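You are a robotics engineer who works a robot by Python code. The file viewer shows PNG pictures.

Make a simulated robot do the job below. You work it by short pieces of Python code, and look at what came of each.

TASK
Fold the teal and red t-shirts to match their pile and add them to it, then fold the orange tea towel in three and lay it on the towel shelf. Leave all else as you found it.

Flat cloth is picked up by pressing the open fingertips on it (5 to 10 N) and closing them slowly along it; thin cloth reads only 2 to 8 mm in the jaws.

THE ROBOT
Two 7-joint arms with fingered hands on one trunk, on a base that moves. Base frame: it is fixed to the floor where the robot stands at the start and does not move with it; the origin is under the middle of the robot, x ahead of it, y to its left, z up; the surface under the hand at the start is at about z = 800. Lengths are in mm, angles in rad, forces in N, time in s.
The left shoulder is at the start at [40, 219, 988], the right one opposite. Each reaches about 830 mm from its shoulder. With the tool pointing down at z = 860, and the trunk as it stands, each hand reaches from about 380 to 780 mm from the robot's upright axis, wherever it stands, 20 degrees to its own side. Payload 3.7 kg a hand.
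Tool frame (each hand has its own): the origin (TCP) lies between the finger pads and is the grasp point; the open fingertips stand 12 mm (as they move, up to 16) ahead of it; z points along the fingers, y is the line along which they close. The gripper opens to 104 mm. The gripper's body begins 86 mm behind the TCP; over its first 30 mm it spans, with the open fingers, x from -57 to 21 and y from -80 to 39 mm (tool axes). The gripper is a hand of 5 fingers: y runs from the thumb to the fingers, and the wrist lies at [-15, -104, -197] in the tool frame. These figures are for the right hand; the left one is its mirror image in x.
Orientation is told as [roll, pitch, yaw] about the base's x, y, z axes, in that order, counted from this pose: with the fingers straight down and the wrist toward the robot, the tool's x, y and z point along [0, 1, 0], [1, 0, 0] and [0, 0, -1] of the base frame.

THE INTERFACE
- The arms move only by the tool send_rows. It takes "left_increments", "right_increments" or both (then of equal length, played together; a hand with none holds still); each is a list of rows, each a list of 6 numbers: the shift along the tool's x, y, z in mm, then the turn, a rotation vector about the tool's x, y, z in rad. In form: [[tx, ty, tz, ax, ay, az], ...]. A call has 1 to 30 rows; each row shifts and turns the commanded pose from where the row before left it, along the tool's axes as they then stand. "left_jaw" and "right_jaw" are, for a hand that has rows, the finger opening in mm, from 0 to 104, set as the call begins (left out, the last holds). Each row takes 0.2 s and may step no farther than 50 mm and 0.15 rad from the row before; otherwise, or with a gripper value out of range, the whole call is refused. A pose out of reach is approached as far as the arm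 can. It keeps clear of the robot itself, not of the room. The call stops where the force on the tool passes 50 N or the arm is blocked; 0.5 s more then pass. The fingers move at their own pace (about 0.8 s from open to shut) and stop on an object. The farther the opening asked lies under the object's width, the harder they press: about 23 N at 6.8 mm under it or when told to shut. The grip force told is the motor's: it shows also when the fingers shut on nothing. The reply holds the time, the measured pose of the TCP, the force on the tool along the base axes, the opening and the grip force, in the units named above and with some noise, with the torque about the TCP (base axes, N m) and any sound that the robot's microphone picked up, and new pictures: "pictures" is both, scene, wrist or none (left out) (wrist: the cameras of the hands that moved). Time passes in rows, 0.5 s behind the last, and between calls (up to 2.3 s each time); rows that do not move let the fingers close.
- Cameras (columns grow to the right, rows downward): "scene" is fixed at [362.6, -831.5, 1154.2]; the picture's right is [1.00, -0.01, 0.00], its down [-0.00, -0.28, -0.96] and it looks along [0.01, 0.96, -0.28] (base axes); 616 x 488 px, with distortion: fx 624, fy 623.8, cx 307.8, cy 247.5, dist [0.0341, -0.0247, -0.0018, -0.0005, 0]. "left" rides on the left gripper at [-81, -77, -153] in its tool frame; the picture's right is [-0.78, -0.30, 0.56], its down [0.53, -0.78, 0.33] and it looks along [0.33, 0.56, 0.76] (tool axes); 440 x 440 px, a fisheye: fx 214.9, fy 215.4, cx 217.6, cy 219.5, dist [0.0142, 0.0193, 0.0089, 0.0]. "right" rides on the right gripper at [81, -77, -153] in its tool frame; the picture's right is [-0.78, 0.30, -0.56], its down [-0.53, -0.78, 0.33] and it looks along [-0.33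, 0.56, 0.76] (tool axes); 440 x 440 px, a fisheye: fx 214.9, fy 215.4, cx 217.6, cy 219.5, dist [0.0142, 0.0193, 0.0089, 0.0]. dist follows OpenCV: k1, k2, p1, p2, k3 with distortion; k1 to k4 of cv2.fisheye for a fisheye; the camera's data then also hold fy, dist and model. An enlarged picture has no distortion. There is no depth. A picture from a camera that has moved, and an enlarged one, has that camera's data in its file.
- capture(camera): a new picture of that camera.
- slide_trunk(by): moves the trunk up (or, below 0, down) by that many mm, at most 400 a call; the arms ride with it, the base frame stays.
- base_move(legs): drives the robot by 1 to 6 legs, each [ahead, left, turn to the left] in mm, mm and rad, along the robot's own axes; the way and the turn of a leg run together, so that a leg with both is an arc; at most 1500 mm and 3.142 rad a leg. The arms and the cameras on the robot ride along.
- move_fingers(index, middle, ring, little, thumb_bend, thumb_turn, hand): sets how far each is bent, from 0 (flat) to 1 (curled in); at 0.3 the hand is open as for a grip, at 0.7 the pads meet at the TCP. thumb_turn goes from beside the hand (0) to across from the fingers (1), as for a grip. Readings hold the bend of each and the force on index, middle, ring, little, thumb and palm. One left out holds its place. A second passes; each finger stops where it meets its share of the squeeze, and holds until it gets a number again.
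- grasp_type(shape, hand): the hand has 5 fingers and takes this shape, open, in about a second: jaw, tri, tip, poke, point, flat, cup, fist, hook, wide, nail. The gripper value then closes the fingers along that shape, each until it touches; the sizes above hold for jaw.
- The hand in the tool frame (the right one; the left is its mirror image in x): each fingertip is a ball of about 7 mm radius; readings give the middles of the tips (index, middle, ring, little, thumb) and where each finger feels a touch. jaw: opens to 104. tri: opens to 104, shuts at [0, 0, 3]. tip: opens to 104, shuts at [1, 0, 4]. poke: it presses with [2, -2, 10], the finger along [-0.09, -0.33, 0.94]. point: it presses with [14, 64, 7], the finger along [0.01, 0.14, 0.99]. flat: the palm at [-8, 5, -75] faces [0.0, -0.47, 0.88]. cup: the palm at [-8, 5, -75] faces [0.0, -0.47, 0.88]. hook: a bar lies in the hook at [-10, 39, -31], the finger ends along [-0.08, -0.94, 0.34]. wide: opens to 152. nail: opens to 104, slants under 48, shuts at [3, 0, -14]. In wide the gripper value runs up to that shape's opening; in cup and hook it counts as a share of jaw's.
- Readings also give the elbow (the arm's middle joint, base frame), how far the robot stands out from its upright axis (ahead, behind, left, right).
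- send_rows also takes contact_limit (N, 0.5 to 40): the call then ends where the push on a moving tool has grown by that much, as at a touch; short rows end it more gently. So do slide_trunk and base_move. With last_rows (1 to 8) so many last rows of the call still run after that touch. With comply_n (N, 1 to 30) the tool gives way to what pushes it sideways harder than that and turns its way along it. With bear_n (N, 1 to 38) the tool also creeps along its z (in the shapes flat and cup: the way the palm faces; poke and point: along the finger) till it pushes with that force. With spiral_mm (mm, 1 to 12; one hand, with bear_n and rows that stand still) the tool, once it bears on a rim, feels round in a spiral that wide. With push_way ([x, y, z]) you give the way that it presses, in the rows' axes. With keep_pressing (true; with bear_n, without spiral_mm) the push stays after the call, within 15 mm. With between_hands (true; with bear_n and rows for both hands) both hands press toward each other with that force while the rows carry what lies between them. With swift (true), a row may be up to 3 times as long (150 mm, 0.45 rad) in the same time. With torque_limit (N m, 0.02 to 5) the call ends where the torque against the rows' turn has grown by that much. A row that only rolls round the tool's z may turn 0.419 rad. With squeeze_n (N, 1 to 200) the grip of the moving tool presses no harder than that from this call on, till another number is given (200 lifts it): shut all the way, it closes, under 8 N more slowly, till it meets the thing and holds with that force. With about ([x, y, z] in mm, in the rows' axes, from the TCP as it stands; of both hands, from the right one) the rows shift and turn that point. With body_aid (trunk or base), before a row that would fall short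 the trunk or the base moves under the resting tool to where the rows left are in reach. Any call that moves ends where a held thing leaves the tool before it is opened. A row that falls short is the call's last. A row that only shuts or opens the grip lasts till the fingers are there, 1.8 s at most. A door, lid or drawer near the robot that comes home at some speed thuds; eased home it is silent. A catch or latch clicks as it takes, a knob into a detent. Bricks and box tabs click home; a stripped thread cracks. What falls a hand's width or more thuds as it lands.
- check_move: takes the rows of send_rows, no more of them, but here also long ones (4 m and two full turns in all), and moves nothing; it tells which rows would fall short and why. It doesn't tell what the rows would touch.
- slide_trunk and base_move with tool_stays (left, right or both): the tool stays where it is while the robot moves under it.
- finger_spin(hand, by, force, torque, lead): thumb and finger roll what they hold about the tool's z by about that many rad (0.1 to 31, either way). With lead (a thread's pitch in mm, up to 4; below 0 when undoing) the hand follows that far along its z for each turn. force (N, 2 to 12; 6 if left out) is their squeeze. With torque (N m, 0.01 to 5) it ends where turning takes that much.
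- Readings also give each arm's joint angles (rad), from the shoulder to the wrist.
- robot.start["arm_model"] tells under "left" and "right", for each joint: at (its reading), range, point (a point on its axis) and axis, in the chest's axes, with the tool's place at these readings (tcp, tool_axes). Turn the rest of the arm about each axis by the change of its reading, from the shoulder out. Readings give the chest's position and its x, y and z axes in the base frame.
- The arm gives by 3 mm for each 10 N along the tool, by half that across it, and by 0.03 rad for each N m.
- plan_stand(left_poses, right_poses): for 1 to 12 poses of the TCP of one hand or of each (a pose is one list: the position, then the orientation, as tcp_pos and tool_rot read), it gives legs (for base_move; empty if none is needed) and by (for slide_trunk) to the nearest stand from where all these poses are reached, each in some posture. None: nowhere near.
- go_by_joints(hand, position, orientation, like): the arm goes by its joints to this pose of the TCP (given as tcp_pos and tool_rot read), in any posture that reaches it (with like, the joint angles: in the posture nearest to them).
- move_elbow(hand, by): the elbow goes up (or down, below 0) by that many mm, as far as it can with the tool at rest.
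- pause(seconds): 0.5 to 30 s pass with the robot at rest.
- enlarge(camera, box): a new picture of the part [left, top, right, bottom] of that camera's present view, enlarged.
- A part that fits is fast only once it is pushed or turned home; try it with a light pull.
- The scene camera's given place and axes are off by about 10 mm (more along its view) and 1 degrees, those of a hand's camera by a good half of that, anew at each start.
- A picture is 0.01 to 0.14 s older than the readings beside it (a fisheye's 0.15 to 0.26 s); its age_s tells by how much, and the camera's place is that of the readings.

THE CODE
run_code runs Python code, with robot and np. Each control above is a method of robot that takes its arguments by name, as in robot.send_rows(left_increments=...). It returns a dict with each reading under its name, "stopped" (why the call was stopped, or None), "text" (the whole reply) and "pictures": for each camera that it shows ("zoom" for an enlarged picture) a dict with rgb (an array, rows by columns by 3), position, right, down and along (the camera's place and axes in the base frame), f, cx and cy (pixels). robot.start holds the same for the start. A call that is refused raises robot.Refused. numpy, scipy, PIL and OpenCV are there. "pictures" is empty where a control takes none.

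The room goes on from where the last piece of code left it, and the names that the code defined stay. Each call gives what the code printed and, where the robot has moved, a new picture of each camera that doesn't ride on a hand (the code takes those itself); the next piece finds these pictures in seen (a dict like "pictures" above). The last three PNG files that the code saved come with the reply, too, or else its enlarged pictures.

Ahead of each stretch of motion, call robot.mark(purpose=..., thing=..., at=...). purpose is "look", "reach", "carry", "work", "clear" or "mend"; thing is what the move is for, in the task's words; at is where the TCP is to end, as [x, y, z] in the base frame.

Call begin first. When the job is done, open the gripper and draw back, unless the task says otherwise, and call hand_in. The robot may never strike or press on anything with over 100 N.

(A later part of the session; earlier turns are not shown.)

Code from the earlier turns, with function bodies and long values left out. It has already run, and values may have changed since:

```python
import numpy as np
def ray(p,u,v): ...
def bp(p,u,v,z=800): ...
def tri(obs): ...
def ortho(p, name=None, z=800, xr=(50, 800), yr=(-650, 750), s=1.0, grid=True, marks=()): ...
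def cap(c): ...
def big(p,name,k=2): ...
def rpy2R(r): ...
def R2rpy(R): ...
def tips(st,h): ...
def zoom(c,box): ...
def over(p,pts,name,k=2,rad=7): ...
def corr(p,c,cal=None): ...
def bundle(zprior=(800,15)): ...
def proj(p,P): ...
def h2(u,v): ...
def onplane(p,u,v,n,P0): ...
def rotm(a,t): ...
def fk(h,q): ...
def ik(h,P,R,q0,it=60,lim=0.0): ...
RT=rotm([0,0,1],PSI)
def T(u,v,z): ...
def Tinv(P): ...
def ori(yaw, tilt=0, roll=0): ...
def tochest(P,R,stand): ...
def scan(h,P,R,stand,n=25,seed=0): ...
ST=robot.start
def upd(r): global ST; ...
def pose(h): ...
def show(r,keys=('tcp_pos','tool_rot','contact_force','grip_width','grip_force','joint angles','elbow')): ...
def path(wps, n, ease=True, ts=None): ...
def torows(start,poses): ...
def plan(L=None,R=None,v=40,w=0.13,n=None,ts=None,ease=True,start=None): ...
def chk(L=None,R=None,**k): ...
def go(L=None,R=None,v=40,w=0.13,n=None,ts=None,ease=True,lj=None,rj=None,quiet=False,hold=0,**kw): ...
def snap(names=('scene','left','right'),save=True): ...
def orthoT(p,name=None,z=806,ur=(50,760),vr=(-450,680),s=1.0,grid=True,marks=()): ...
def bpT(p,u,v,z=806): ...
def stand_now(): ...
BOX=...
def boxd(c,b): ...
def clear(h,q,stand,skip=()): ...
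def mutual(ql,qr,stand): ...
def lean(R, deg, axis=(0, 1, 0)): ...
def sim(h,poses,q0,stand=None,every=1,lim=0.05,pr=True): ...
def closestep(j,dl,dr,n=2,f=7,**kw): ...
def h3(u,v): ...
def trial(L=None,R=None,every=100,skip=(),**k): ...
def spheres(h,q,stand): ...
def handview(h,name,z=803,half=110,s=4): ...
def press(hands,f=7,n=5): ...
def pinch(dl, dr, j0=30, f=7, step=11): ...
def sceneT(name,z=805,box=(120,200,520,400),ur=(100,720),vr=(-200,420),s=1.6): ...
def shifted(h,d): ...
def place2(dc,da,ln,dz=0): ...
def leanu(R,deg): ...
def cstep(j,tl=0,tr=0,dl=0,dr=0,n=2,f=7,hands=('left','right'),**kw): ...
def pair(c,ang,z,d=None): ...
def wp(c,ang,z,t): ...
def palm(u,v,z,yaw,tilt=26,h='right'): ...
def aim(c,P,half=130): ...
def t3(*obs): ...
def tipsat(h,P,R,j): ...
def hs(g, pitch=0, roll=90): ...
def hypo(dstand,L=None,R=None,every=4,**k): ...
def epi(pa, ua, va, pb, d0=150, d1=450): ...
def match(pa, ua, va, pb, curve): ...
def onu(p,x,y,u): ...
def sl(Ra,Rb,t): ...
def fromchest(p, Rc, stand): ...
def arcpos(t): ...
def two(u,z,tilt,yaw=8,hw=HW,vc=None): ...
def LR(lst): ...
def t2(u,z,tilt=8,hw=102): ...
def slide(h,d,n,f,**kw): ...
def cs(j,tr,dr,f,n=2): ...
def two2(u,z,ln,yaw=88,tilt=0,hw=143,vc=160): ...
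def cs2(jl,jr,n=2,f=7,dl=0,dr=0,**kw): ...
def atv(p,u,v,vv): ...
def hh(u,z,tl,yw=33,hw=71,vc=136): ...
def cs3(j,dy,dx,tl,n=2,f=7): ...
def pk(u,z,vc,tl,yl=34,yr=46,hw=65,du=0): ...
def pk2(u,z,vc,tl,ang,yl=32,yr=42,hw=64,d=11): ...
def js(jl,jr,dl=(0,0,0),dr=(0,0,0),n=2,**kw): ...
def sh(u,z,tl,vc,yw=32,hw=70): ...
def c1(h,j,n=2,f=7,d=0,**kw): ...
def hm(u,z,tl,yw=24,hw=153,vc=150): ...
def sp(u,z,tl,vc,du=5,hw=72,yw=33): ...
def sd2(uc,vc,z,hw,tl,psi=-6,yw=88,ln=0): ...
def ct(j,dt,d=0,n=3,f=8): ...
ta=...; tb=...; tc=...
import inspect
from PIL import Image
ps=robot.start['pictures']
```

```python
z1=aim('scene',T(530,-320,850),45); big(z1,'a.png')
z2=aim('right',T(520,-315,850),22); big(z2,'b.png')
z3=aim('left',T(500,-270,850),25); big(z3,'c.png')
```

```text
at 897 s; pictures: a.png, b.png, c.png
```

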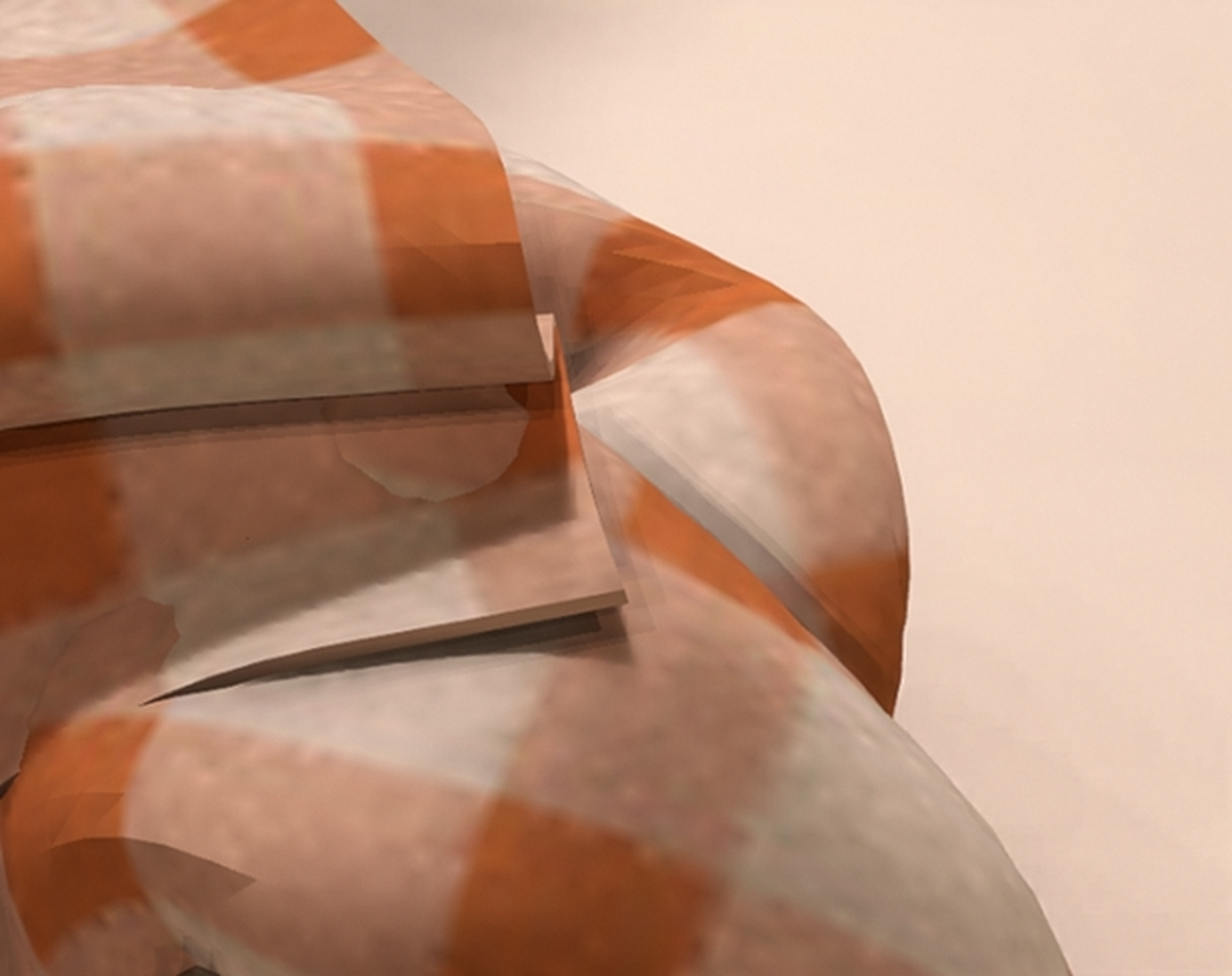

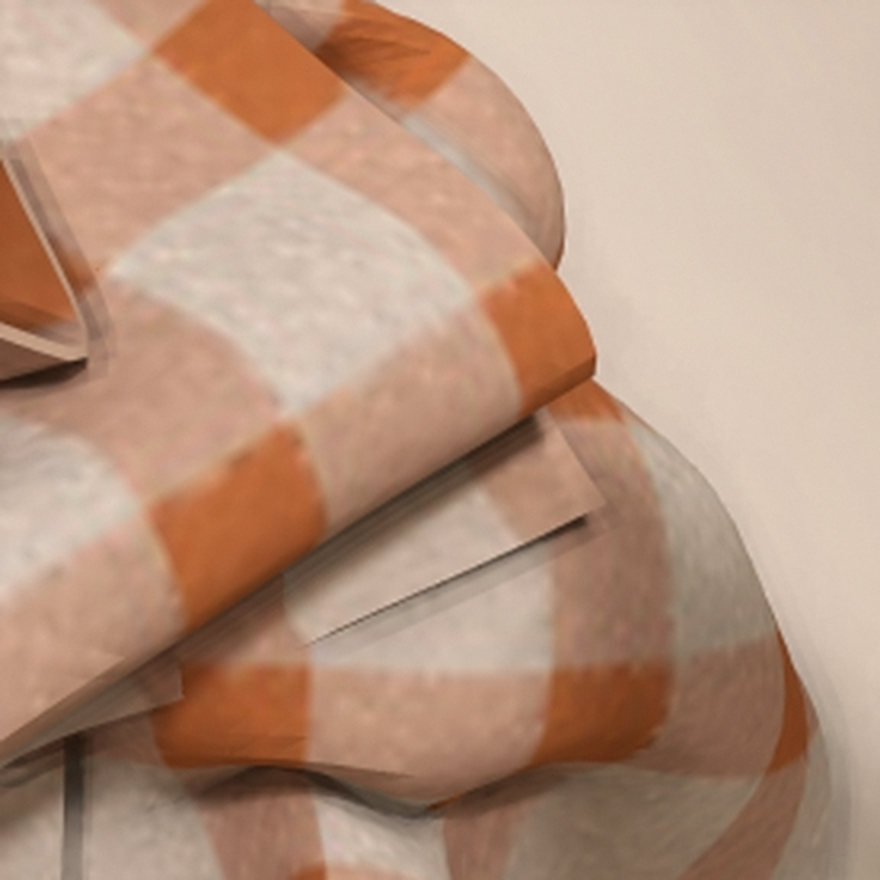

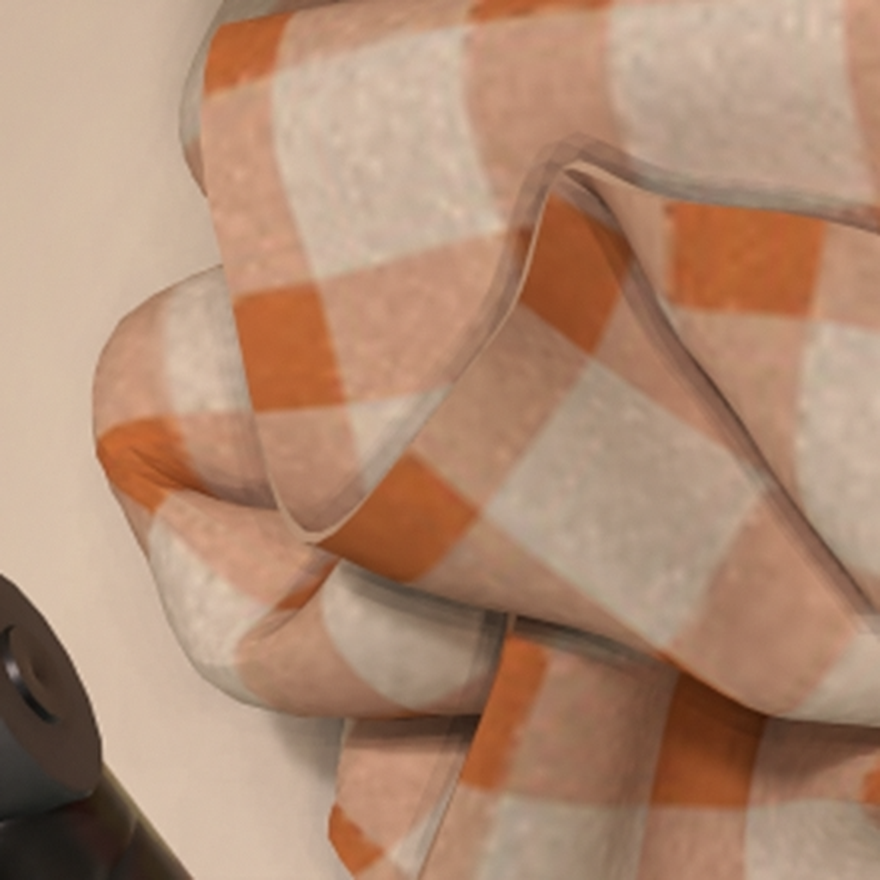

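```python
BOX['pile'][1][2]=905
z2=aim('right',T(520,-380,810),45); big(z2,'b.png')
orthoT(z2,'a.png',z=803,ur=(430,620),vr=(-450,-290),s=5)
z3=aim('left',T(520,-380,810),30); big(z3,'c.png')
```

```text
at 897 s; pictures: b.png, a.png, c.png
```

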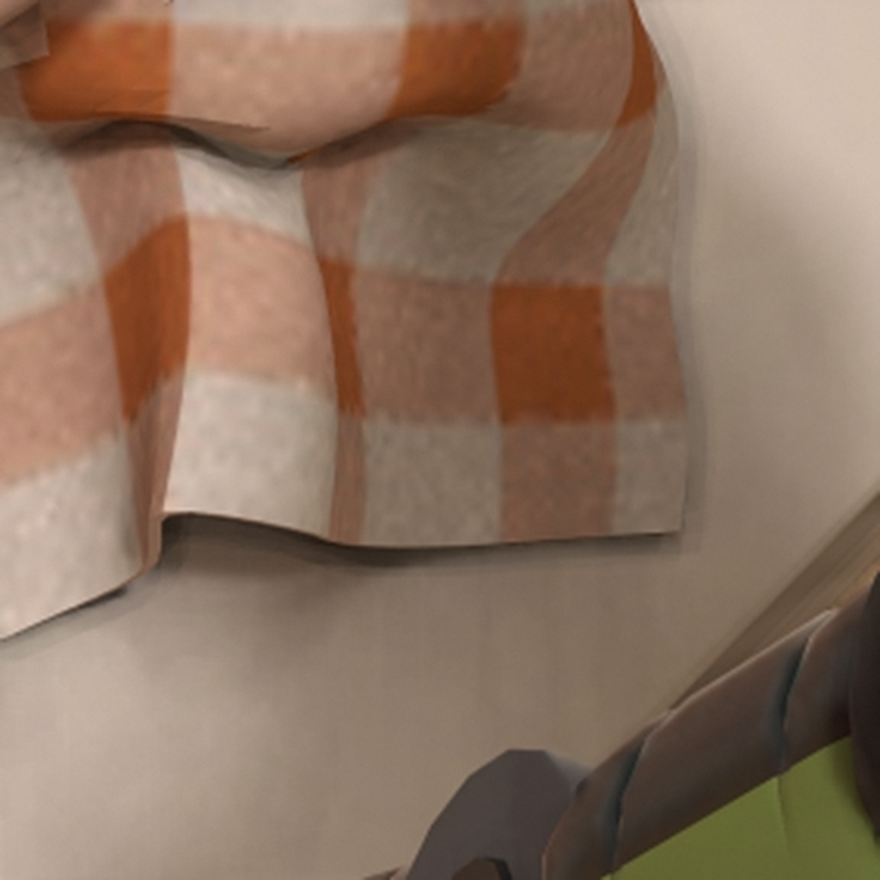

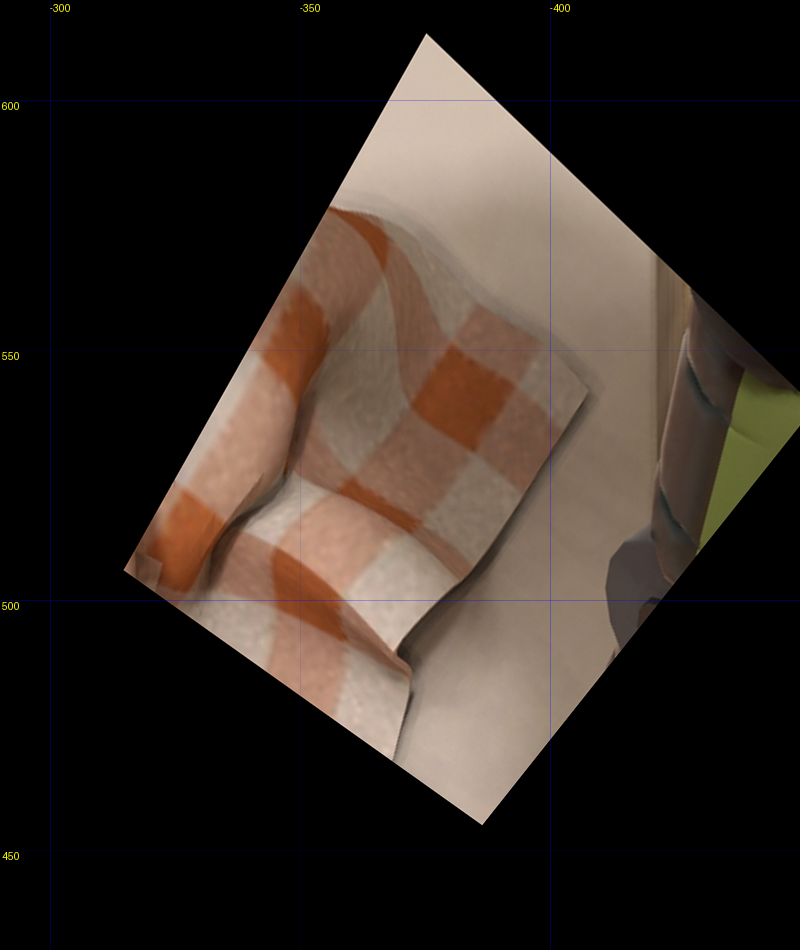

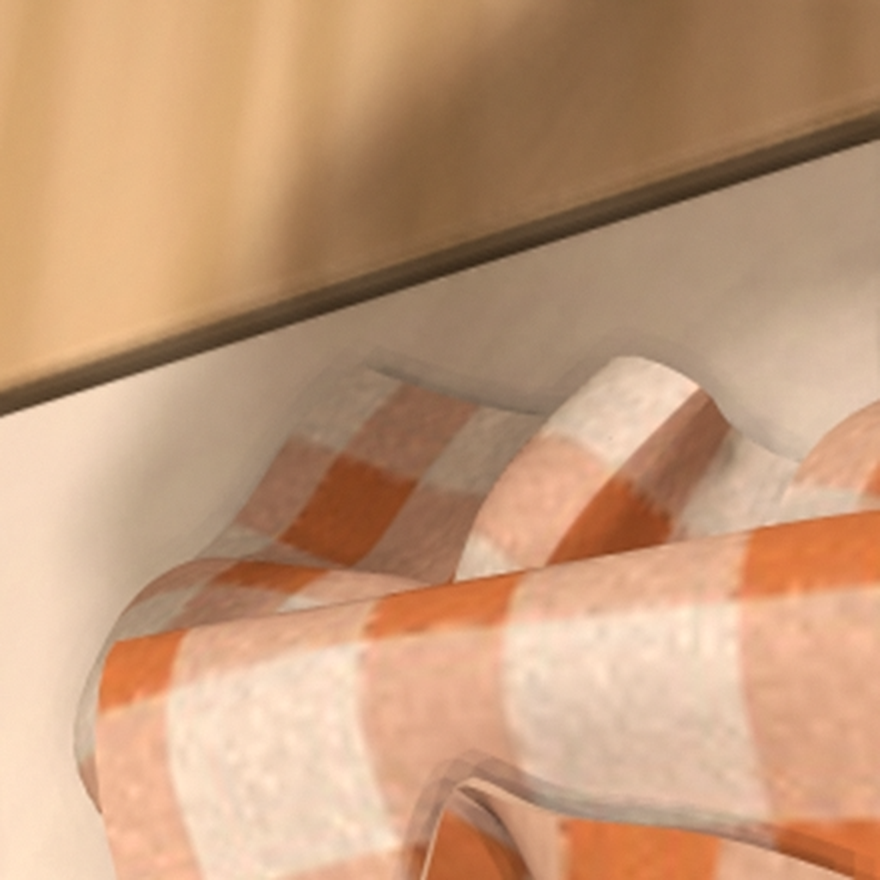

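```python
for yw in (-35,-25,-15):
    R=[(T(525,-383,915),ori(yw*0.6,5)),(T(540,-386,832),ori(yw,4))]
    print(yw,trial(None,R,skip=('towel','table','wood')))
    print(np.round([Tinv(p) for p in tipsat('right',T(540,-386,813),ori(yw,4),32)],1) if False else np.round(tipsat('right',T(540,-386,813),ori(yw,4),32),1))
import dis
print(go.__doc__, cs2.__doc__, c1.__doc__)
```

```text
clear {'right': ((55, 'elbow', 'pile'), 11)} mutual ((55, 'fingers', 'cam'), 9) end q {'right': [1.13, 0.6, -1.06, 1.13, 0.51, -1.28, 1.11]}
12 rows; every row is in reach
right fingertips at the last pose, as now bent (base frame): [[559.0, -458.0, 834.0], [548.0, -471.0, 833.0], [537.0, -484.0, 837.0], [526.0, -494.0, 856.0], [464.0, -387.0, 826.0]]
-35 (True, 55, 55)
[[ 563. -395.  812.]
 [ 553. -409.  811.]
 [ 543. -422.  815.]
 [ 534. -434.  832.]
 [ 521. -373.  809.]]
clear {'right': ((53, 'wrist', 'pile'), 10)} mutual ((58, 'fingers', 'cam'), 8) end q {'right': [1.11, 0.66, -1.04, 1.17, 0.59, -1.17, 0.94]}
11 rows; every row is in reach
right fingertips at the last pose, as now bent (base frame): [[564.0, -448.0, 834.0], [556.0, -463.0, 833.0], [547.0, -478.0, 837.0], [538.0, -490.0, 856.0], [458.0, -395.0, 826.0]]
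-25 (True, 53, 58)
[[ 564. -391.  812.]
 [ 557. -406.  811.]
 [ 549. -421.  815.]
 [ 542. -434.  832.]
 [ 519. -376.  809.]]
clear {'right': ((52, 'flange', 'pile'), 9)} mutual ((66, 'fingers', 'cam'), 7) end q {'right': [1.1, 0.7, -1.03, 1.17, 0.7, -1.07, 0.74]}
10 rows; every row is in reach
right fingertips at the last pose, as now bent (base frame): [[567.0, -439.0, 834.0], [562.0, -455.0, 833.0], [556.0, -471.0, 837.0], [549.0, -484.0, 856.0], [453.0, -405.0, 826.0]]
-15 (True, 52, 66)
[[ 564. -386.  812.]
 [ 560. -403.  811.]
 [ 555. -419.  815.]
 [ 550. -433.  832.]
 [ 518. -380.  809.]]
None None None
at 897 s; pictures: scene
```

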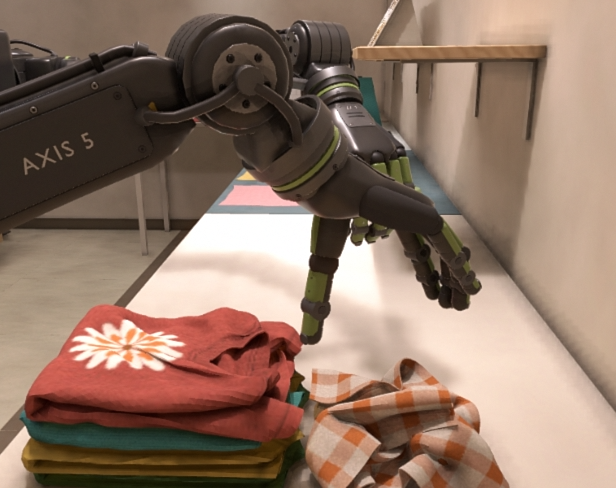

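```python
robot.mark(purpose='reach',thing='orange tea towel',at=[float(x) for x in T(538,-384,812)])
R=[(T(523,-382,915),ori(-14,3)),(T(538,-384,832),ori(-27,0))]
ok=trial(None,R,skip=('towel','table','wood'))
if ok[0] and ok[1]>12 and ok[2]>12:
    go(None,R,rj=32,v=30)
    handview('right','a.png',z=803,half=70,s=6)
    z2=aim('right',T(538,-385,810),60); big(z2,'b.png')
```

```text
clear {'right': ((62, 'elbow', 'pile'), 10)} mutual ((60, 'fingers', 'cam'), 8) end q {'right': [1.15, 0.62, -1.05, 1.1, 0.65, -1.22, 0.92]}
11 rows; every row is in reach
right fingertips at the last pose, as now bent (base frame): [[561.0, -448.0, 830.0], [553.0, -463.0, 829.0], [544.0, -477.0, 833.0], [535.0, -490.0, 852.0], [457.0, -391.0, 830.0]]
t 900.3 stopped: None base [-136.2, -43.7, -0.07] chest [-132.5, -41.9, 1116.6]
  left T [438.0, -151.0, 974.0] tcp_pos=[425.8, -183.3, 973.9] tool_rot=[0.0, -0.072, -1.153] contact_force=[-0.3, 0.1, -0.8] grip_width=24.0 grip_force=0.0 joint angles=[1.548, 0.145, -1.36, 1.175, 1.517, -1.033, -0.073] elbow=[241.8, 181.0, 1115.2]
  right T [538.0, -384.0, 832.0] tcp_pos=[508.0, -423.2, 831.7] tool_rot=[0.0, -0.004, -0.544] contact_force=[0.0, 0.0, -0.2] grip_width=33.5 grip_force=0.0 joint angles=[1.143, 0.632, -1.038, 1.122, 0.641, -1.232, 0.922] elbow=[122.9, -453.6, 1018.5]
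   right joints allow a turn about the tool's z of: [0.873, -1.222]
at 900 s; pictures: scene, a.png, b.png
```

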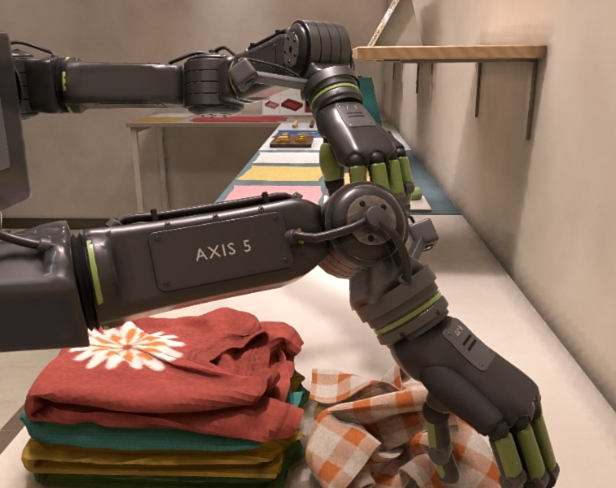

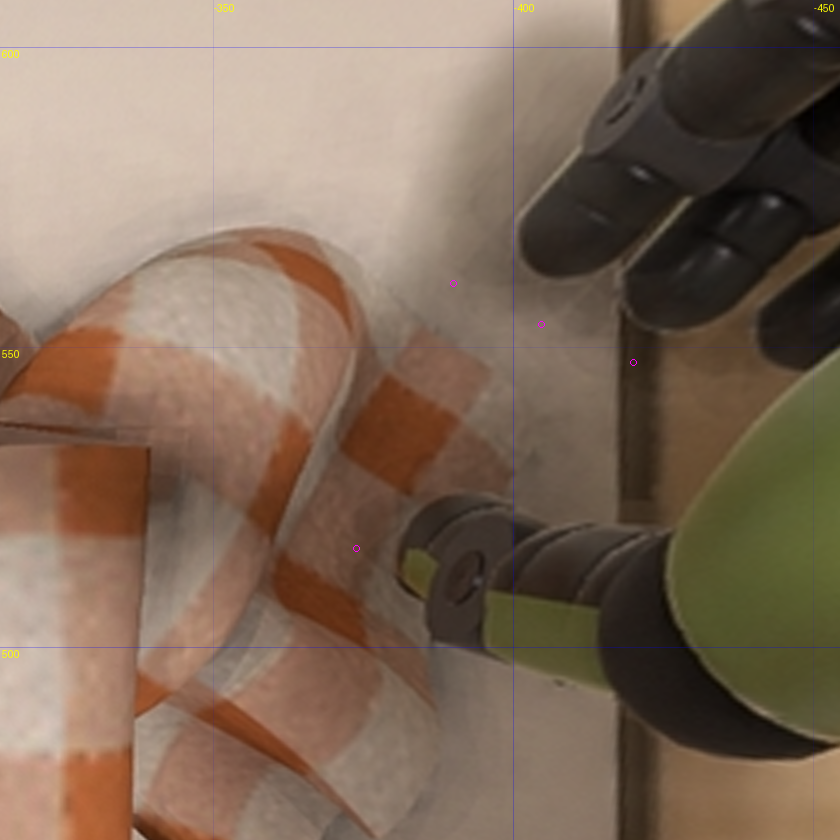

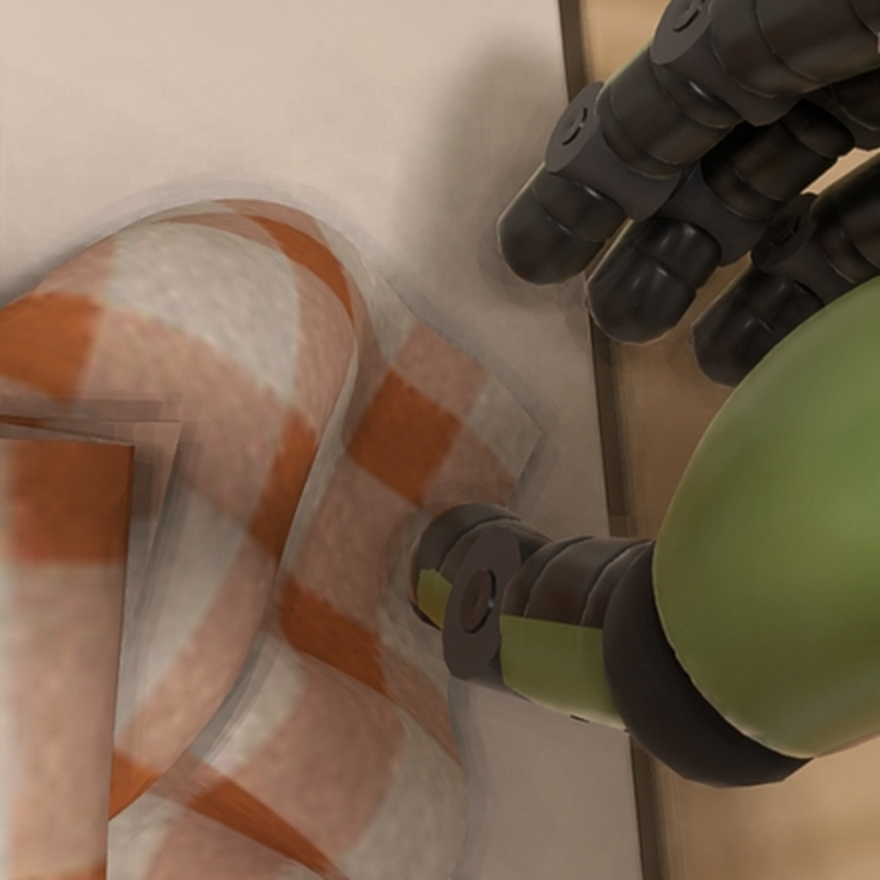

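```python
go(None,[(T(539.5,-379.5,815.5),ori(-27,0))],v=10,quiet=True)
r=c1('right',32,n=3,f=7,squeeze_n=22)
print(np.round(tips(ST,'right'),1))
for j in (22,12):
    c1('right',j,n=2,f=7)
handview('right','a.png',z=803,half=60,s=7)
```

```text
32 [539.0, -378.0, 812.0] [-1.8, 0.3, 6.9] 34.0 7.6 [801.3, 801.1, 802.5] None
[[ 532.3 -424.2  808.3]
 [ 524.3 -438.2  808.1]
 [ 513.3 -452.1  811.4]
 [ 506.5 -465.2  824. ]
 [ 489.4 -404.8  809.5]]
22 [540.0, -379.0, 810.0] [0.2, 0.0, 6.8] 16.2 4.9 [800.5, 801.1, 804.4] None
12 [540.0, -379.0, 811.0] [1.0, -1.1, 5.8] 11.2 2.1 [800.1, 799.7, 802.8] None
at 904 s; pictures: scene, a.png
```

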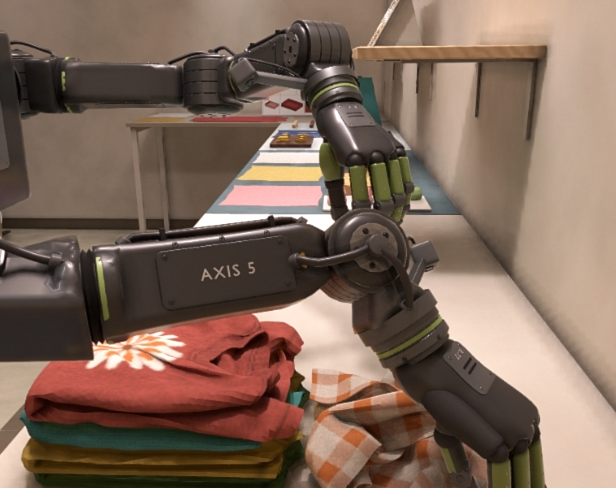

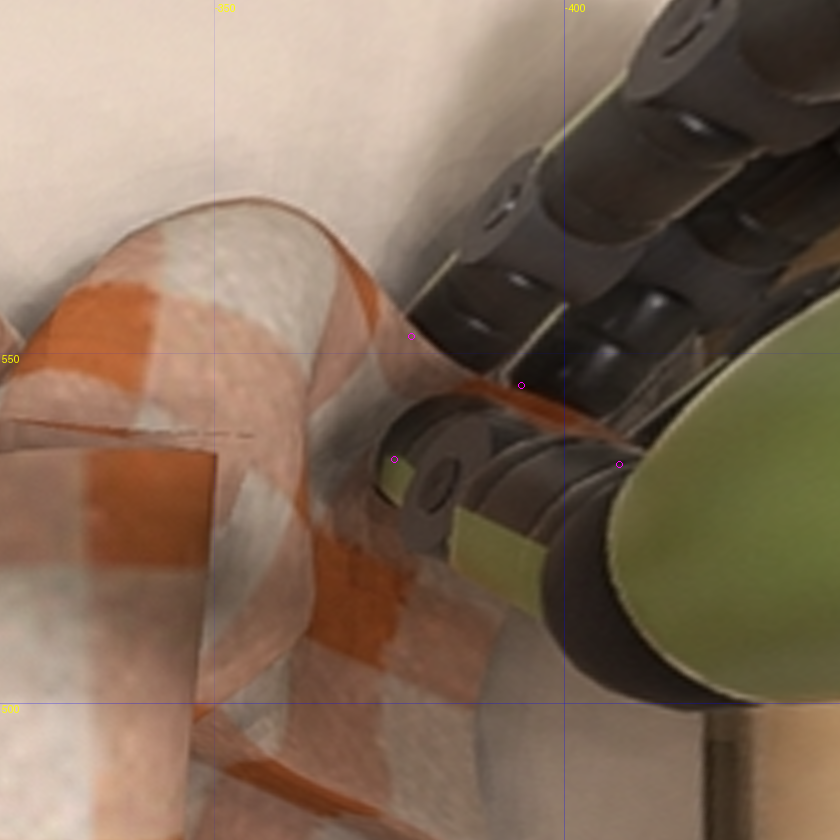

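```python
c1('right',0,n=3,f=7)
robot.mark(purpose='carry',thing='orange tea towel',at=[float(x) for x in T(400,-200,1300)])
go(None,[(T(548,-376,862),ori(-22,3))],v=18)
z2=aim('right',T(545,-376,850),70); big(z2,'b.png')
z1=aim('scene',T(530,-370,850),110); big(z1,'a.png')
```

```text
0 [541.0, -378.0, 812.0] [0.1, 0.1, 8.2] 5.7 21.7 [802.0, 801.3, 803.9] None
t 906.9 stopped: None base [-136.1, -43.7, -0.07] chest [-131.2, -40.7, 1116.7]
  left T [439.0, -151.0, 974.0] tcp_pos=[426.2, -183.0, 973.9] tool_rot=[-0.002, -0.072, -1.153] contact_force=[-0.4, -0.8, -0.3] grip_width=24.0 grip_force=0.1 joint angles=[1.548, 0.145, -1.358, 1.173, 1.517, -1.033, -0.075] elbow=[239.7, 178.8, 1115.3]
  right T [546.0, -377.0, 858.0] tcp_pos=[516.3, -416.1, 857.6] tool_rot=[-0.005, -0.043, -0.456] contact_force=[-0.3, 0.3, 0.0] grip_width=3.9 grip_force=22.4 joint angles=[1.168, 0.634, -1.018, 1.147, 0.648, -1.218, 0.836] elbow=[127.5, -455.5, 1023.9]
   right joints allow a turn about the tool's z of: [1.047, -1.222]
at 907 s; pictures: scene, b.png, a.png
```

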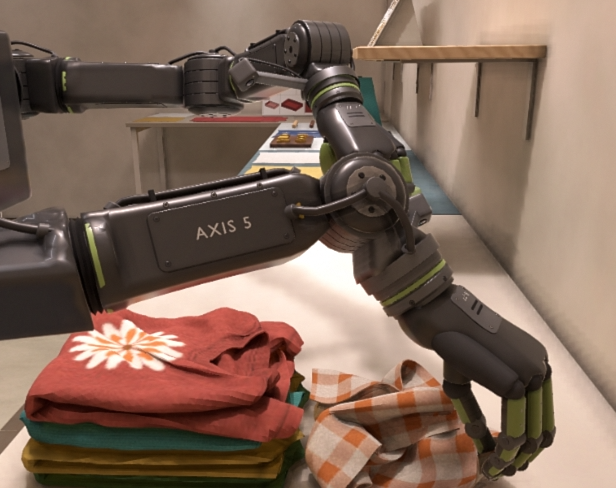

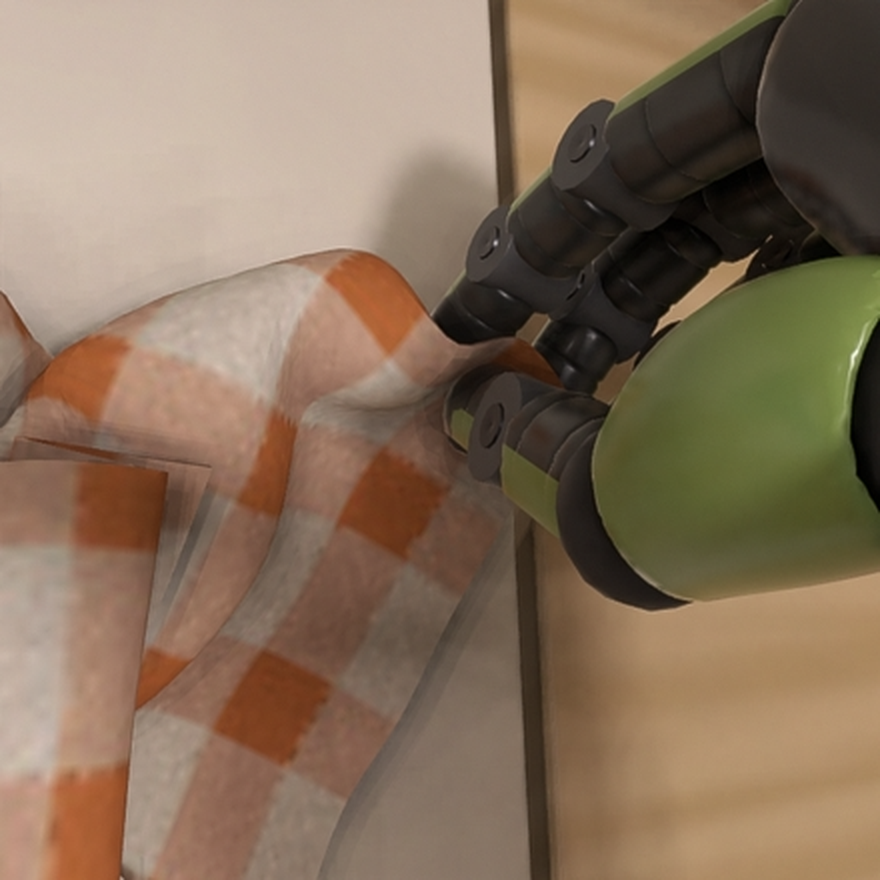

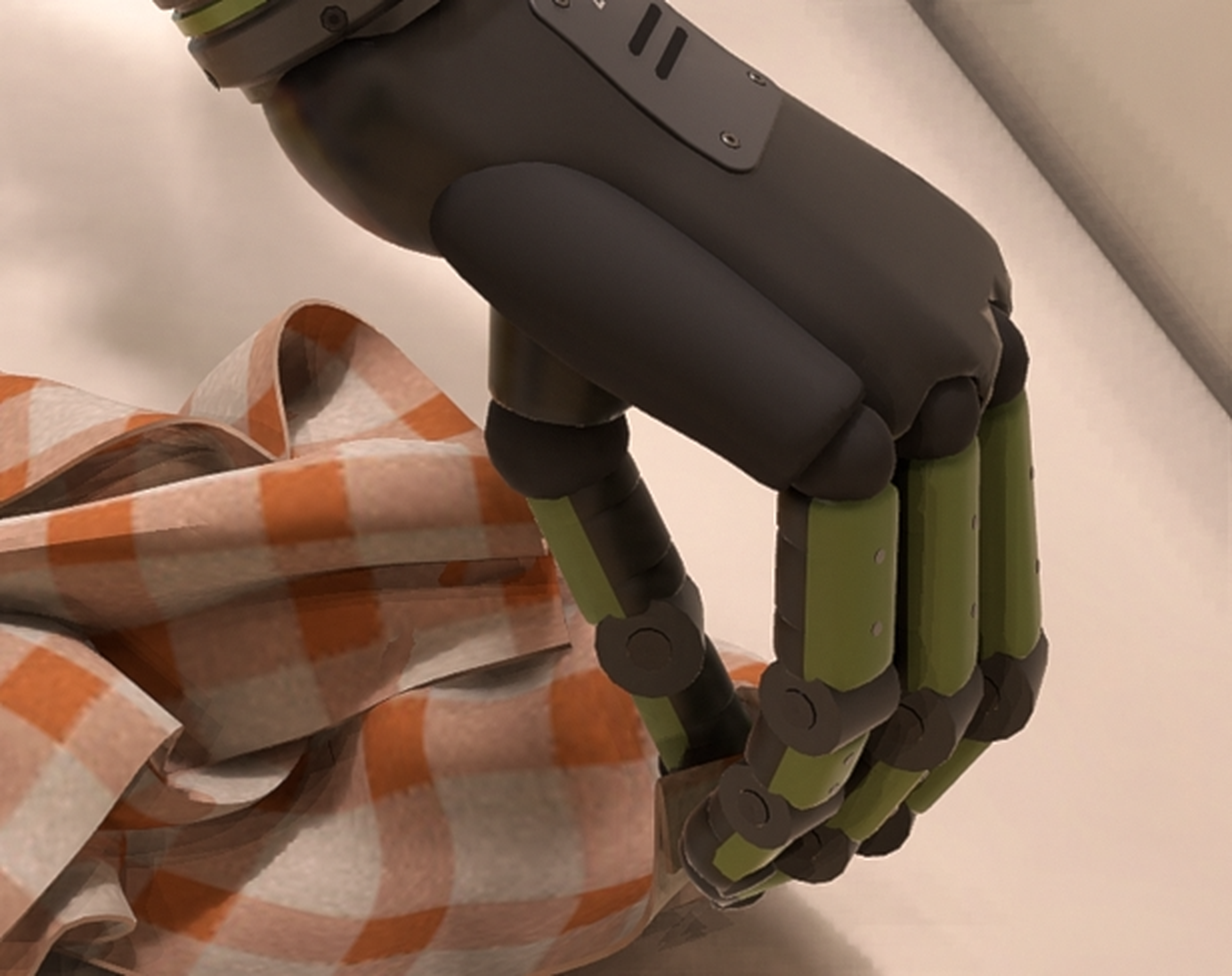

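```python
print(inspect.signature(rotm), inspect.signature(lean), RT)
print(np.round(RT.T@ori(0,0,45),2))
print(np.round(RT.T@ori(0,30,0),2))
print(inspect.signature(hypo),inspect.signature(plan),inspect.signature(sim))
```

```text
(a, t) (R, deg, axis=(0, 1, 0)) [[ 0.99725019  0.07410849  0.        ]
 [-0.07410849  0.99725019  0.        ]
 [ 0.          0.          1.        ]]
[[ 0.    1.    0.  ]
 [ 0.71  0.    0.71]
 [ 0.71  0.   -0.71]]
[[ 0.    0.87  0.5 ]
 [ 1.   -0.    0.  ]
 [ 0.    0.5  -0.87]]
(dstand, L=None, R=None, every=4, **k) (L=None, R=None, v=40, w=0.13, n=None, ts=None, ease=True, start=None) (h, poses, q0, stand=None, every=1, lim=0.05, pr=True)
at 907 s; pictures: none, as the robot has not moved
```

```python
BOX.pop('towel',None)
R=[(T(560,-350,950),ori(-12,8)),(T(545,-280,1085),ori(-2,18)),(T(495,-180,1220),ori(5,30)),(T(430,-90,1315),ori(5,38))]
L=[(T(430,-90,990),ori(-50,6,-8)),(T(410,-10,1005),ori(-35,10,-22)),(T(390,70,1015),ori(-20,12,-38)),(T(380,120,1020),ori(-10,14,-50))]
ok=trial(L,R,ts=[0,1,2,3,4],n=20)
print(ok)
```

```text
clear {'left': ((30, 'wrist', 'shelf'), 8), 'right': ((69, 'elbow', 'pile'), 0)} mutual ((56, 'fingers', 'cam'), 0) end q {'left': [1.12, 1.18, -1.05, 1.88, 1.89, -0.56, 0.44], 'right': [1.85, 0.29, -0.92, 1.61, 0.65, -1.65, 0.88]}
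20 rows; every row is in reach
left fingertips at the last pose, as now bent (base frame): [[405.0, 81.0, 1026.0], [410.0, 90.0, 1014.0], [416.0, 103.0, 1004.0], [425.0, 121.0, 1001.0], [370.0, 94.0, 1013.0]]
right fingertips at the last pose, as now bent (base frame): [[433.0, -113.0, 1316.0], [432.0, -132.0, 1316.0], [427.0, -148.0, 1316.0], [422.0, -164.0, 1327.0], [421.0, -122.0, 1312.0]]
(True, 30, 56)
at 907 s; pictures: scene
```

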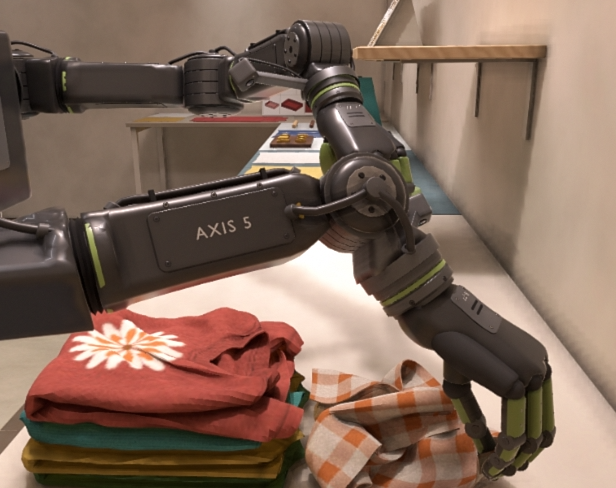

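```python
R=[(T(562,-350,950),ori(-12,8)),(T(552,-275,1085),ori(-2,20)),(T(510,-165,1215),ori(8,34)),(T(445,-65,1310),ori(12,42))]
L=[(T(425,-85,985),ori(-50,8,-8)),(T(400,0,1000),ori(-35,12,-22)),(T(385,85,1010),ori(-20,14,-38)),(T(380,135,1015),ori(-10,14,-50))]
ok=trial(L,R,ts=[0,1,2,3,4],n=22)
if ok[0] and ok[1]>12 and ok[2]>12:
    robot.mark(purpose='carry',thing='orange tea towel',at=[float(x) for x in R[-1][0]])
    go(L,R,ts=[0,1,2,3,4],n=22,lj=56,hold=2)
    S=snap()
```

```text
clear {'left': ((39, 'wrist', 'shelf'), 8), 'right': ((69, 'elbow', 'pile'), 0)} mutual ((56, 'fingers', 'cam'), 0) end q {'left': [1.1, 1.21, -1.04, 1.85, 1.98, -0.57, 0.34], 'right': [1.79, 0.29, -0.91, 1.61, 0.63, -1.49, 0.84]}
22 rows; every row is in reach
left fingertips at the last pose, as now bent (base frame): [[405.0, 96.0, 1021.0], [411.0, 106.0, 1009.0], [417.0, 118.0, 998.0], [425.0, 136.0, 996.0], [371.0, 109.0, 1008.0]]
right fingertips at the last pose, as now bent (base frame): [[449.0, -89.0, 1311.0], [450.0, -108.0, 1312.0], [447.0, -124.0, 1311.0], [443.0, -140.0, 1321.0], [438.0, -98.0, 1306.0]]
t 912.6 stopped: None base [-136.2, -43.7, -0.07] chest [-134.0, -38.1, 1117.6]
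  left T [381.0, 135.0, 1014.0] tcp_pos=[389.6, 106.6, 1014.5] tool_rot=[-0.878, -0.241, -0.245] contact_force=[-0.7, -0.5, -0.4] grip_width=53.6 grip_force=0.0 joint angles=[1.091, 1.206, -1.028, 1.854, 1.965, -0.569, 0.356] elbow=[63.7, 455.2, 1064.1]
  right T [446.0, -64.0, 1308.0] tcp_pos=[440.3, -96.5, 1308.0] tool_rot=[0.003, -0.727, 0.134] contact_force=[-0.4, -0.5, -0.5] grip_width=4.1 grip_force=21.9 joint angles=[1.785, 0.29, -0.909, 1.606, 0.628, -1.485, 0.836] elbow=[180.2, -360.5, 1193.3]
   left joints allow a turn about the tool's z of: [2.094, -3.142] | right joints allow a turn about the tool's z of: [1.92, -1.92]
at 914 s; pictures: scene, scene.png, left.png, right.png
```

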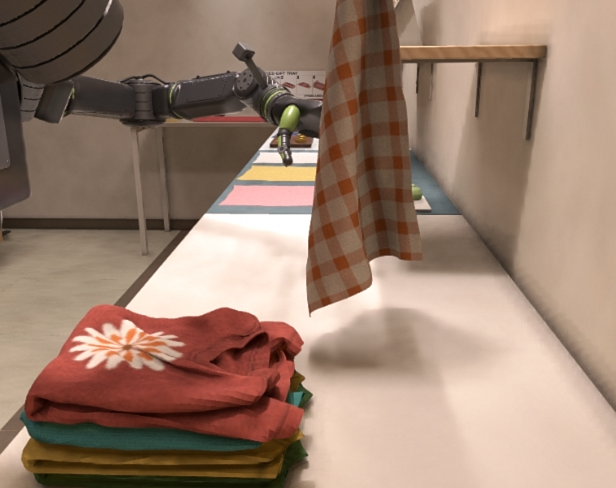

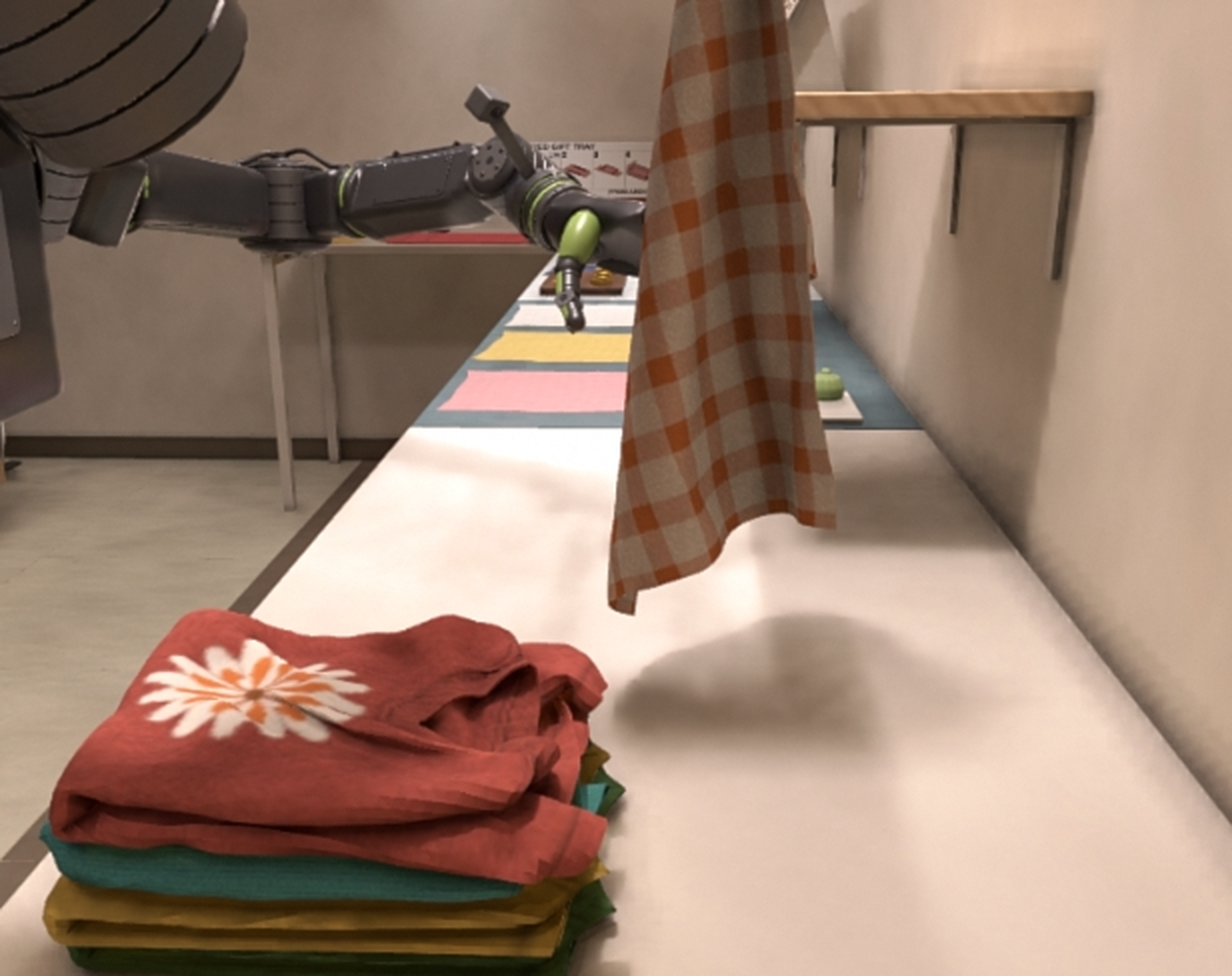

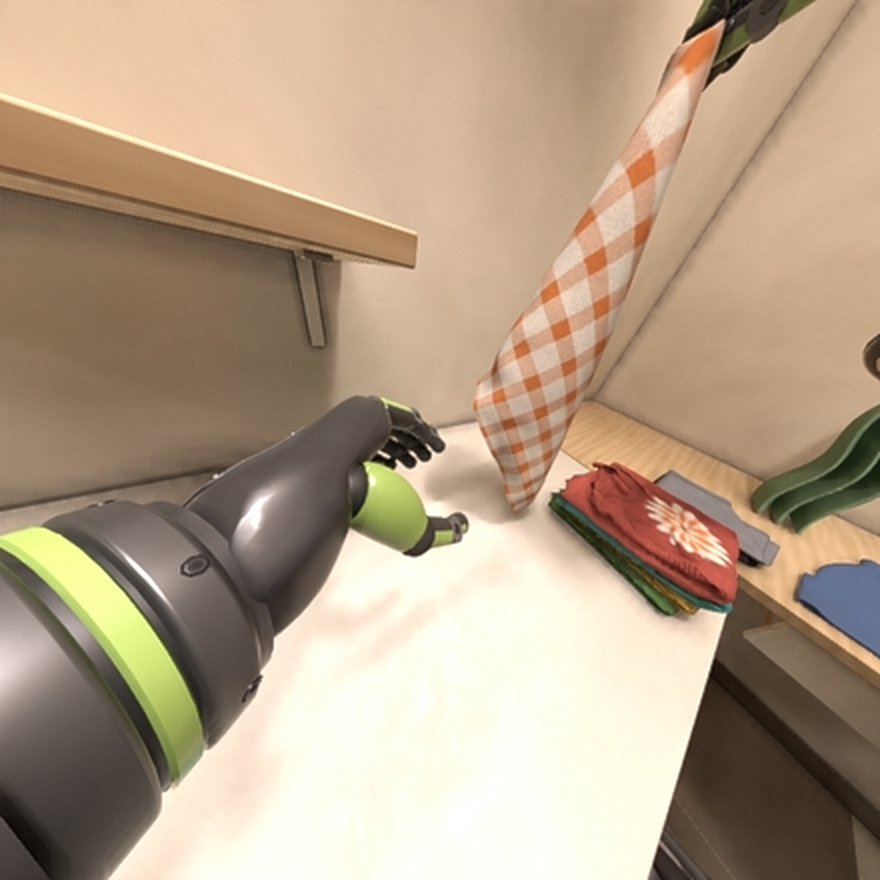

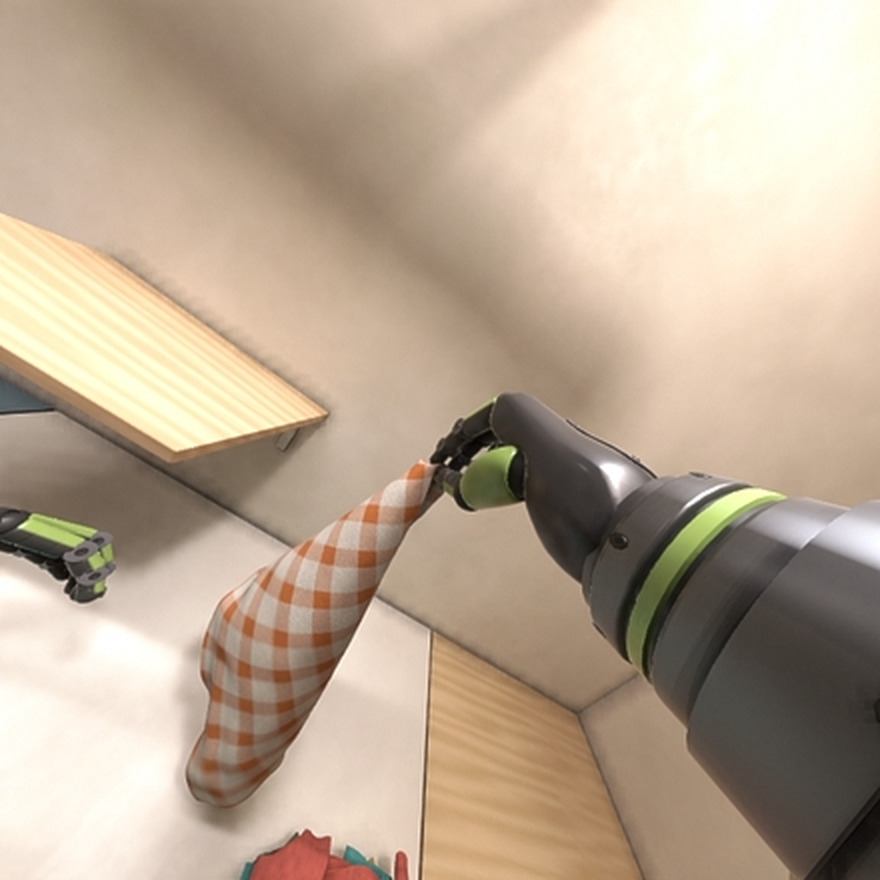

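```python
P0=T(490,-30,1030)
za=aim('left',P0,45); big(za,'a.png')
zb=aim('right',P0,55); big(zb,'b.png')
zc=aim('scene',P0,100); big(zc,'c.png')
```

```text
at 917 s; pictures: a.png, b.png, c.png
```

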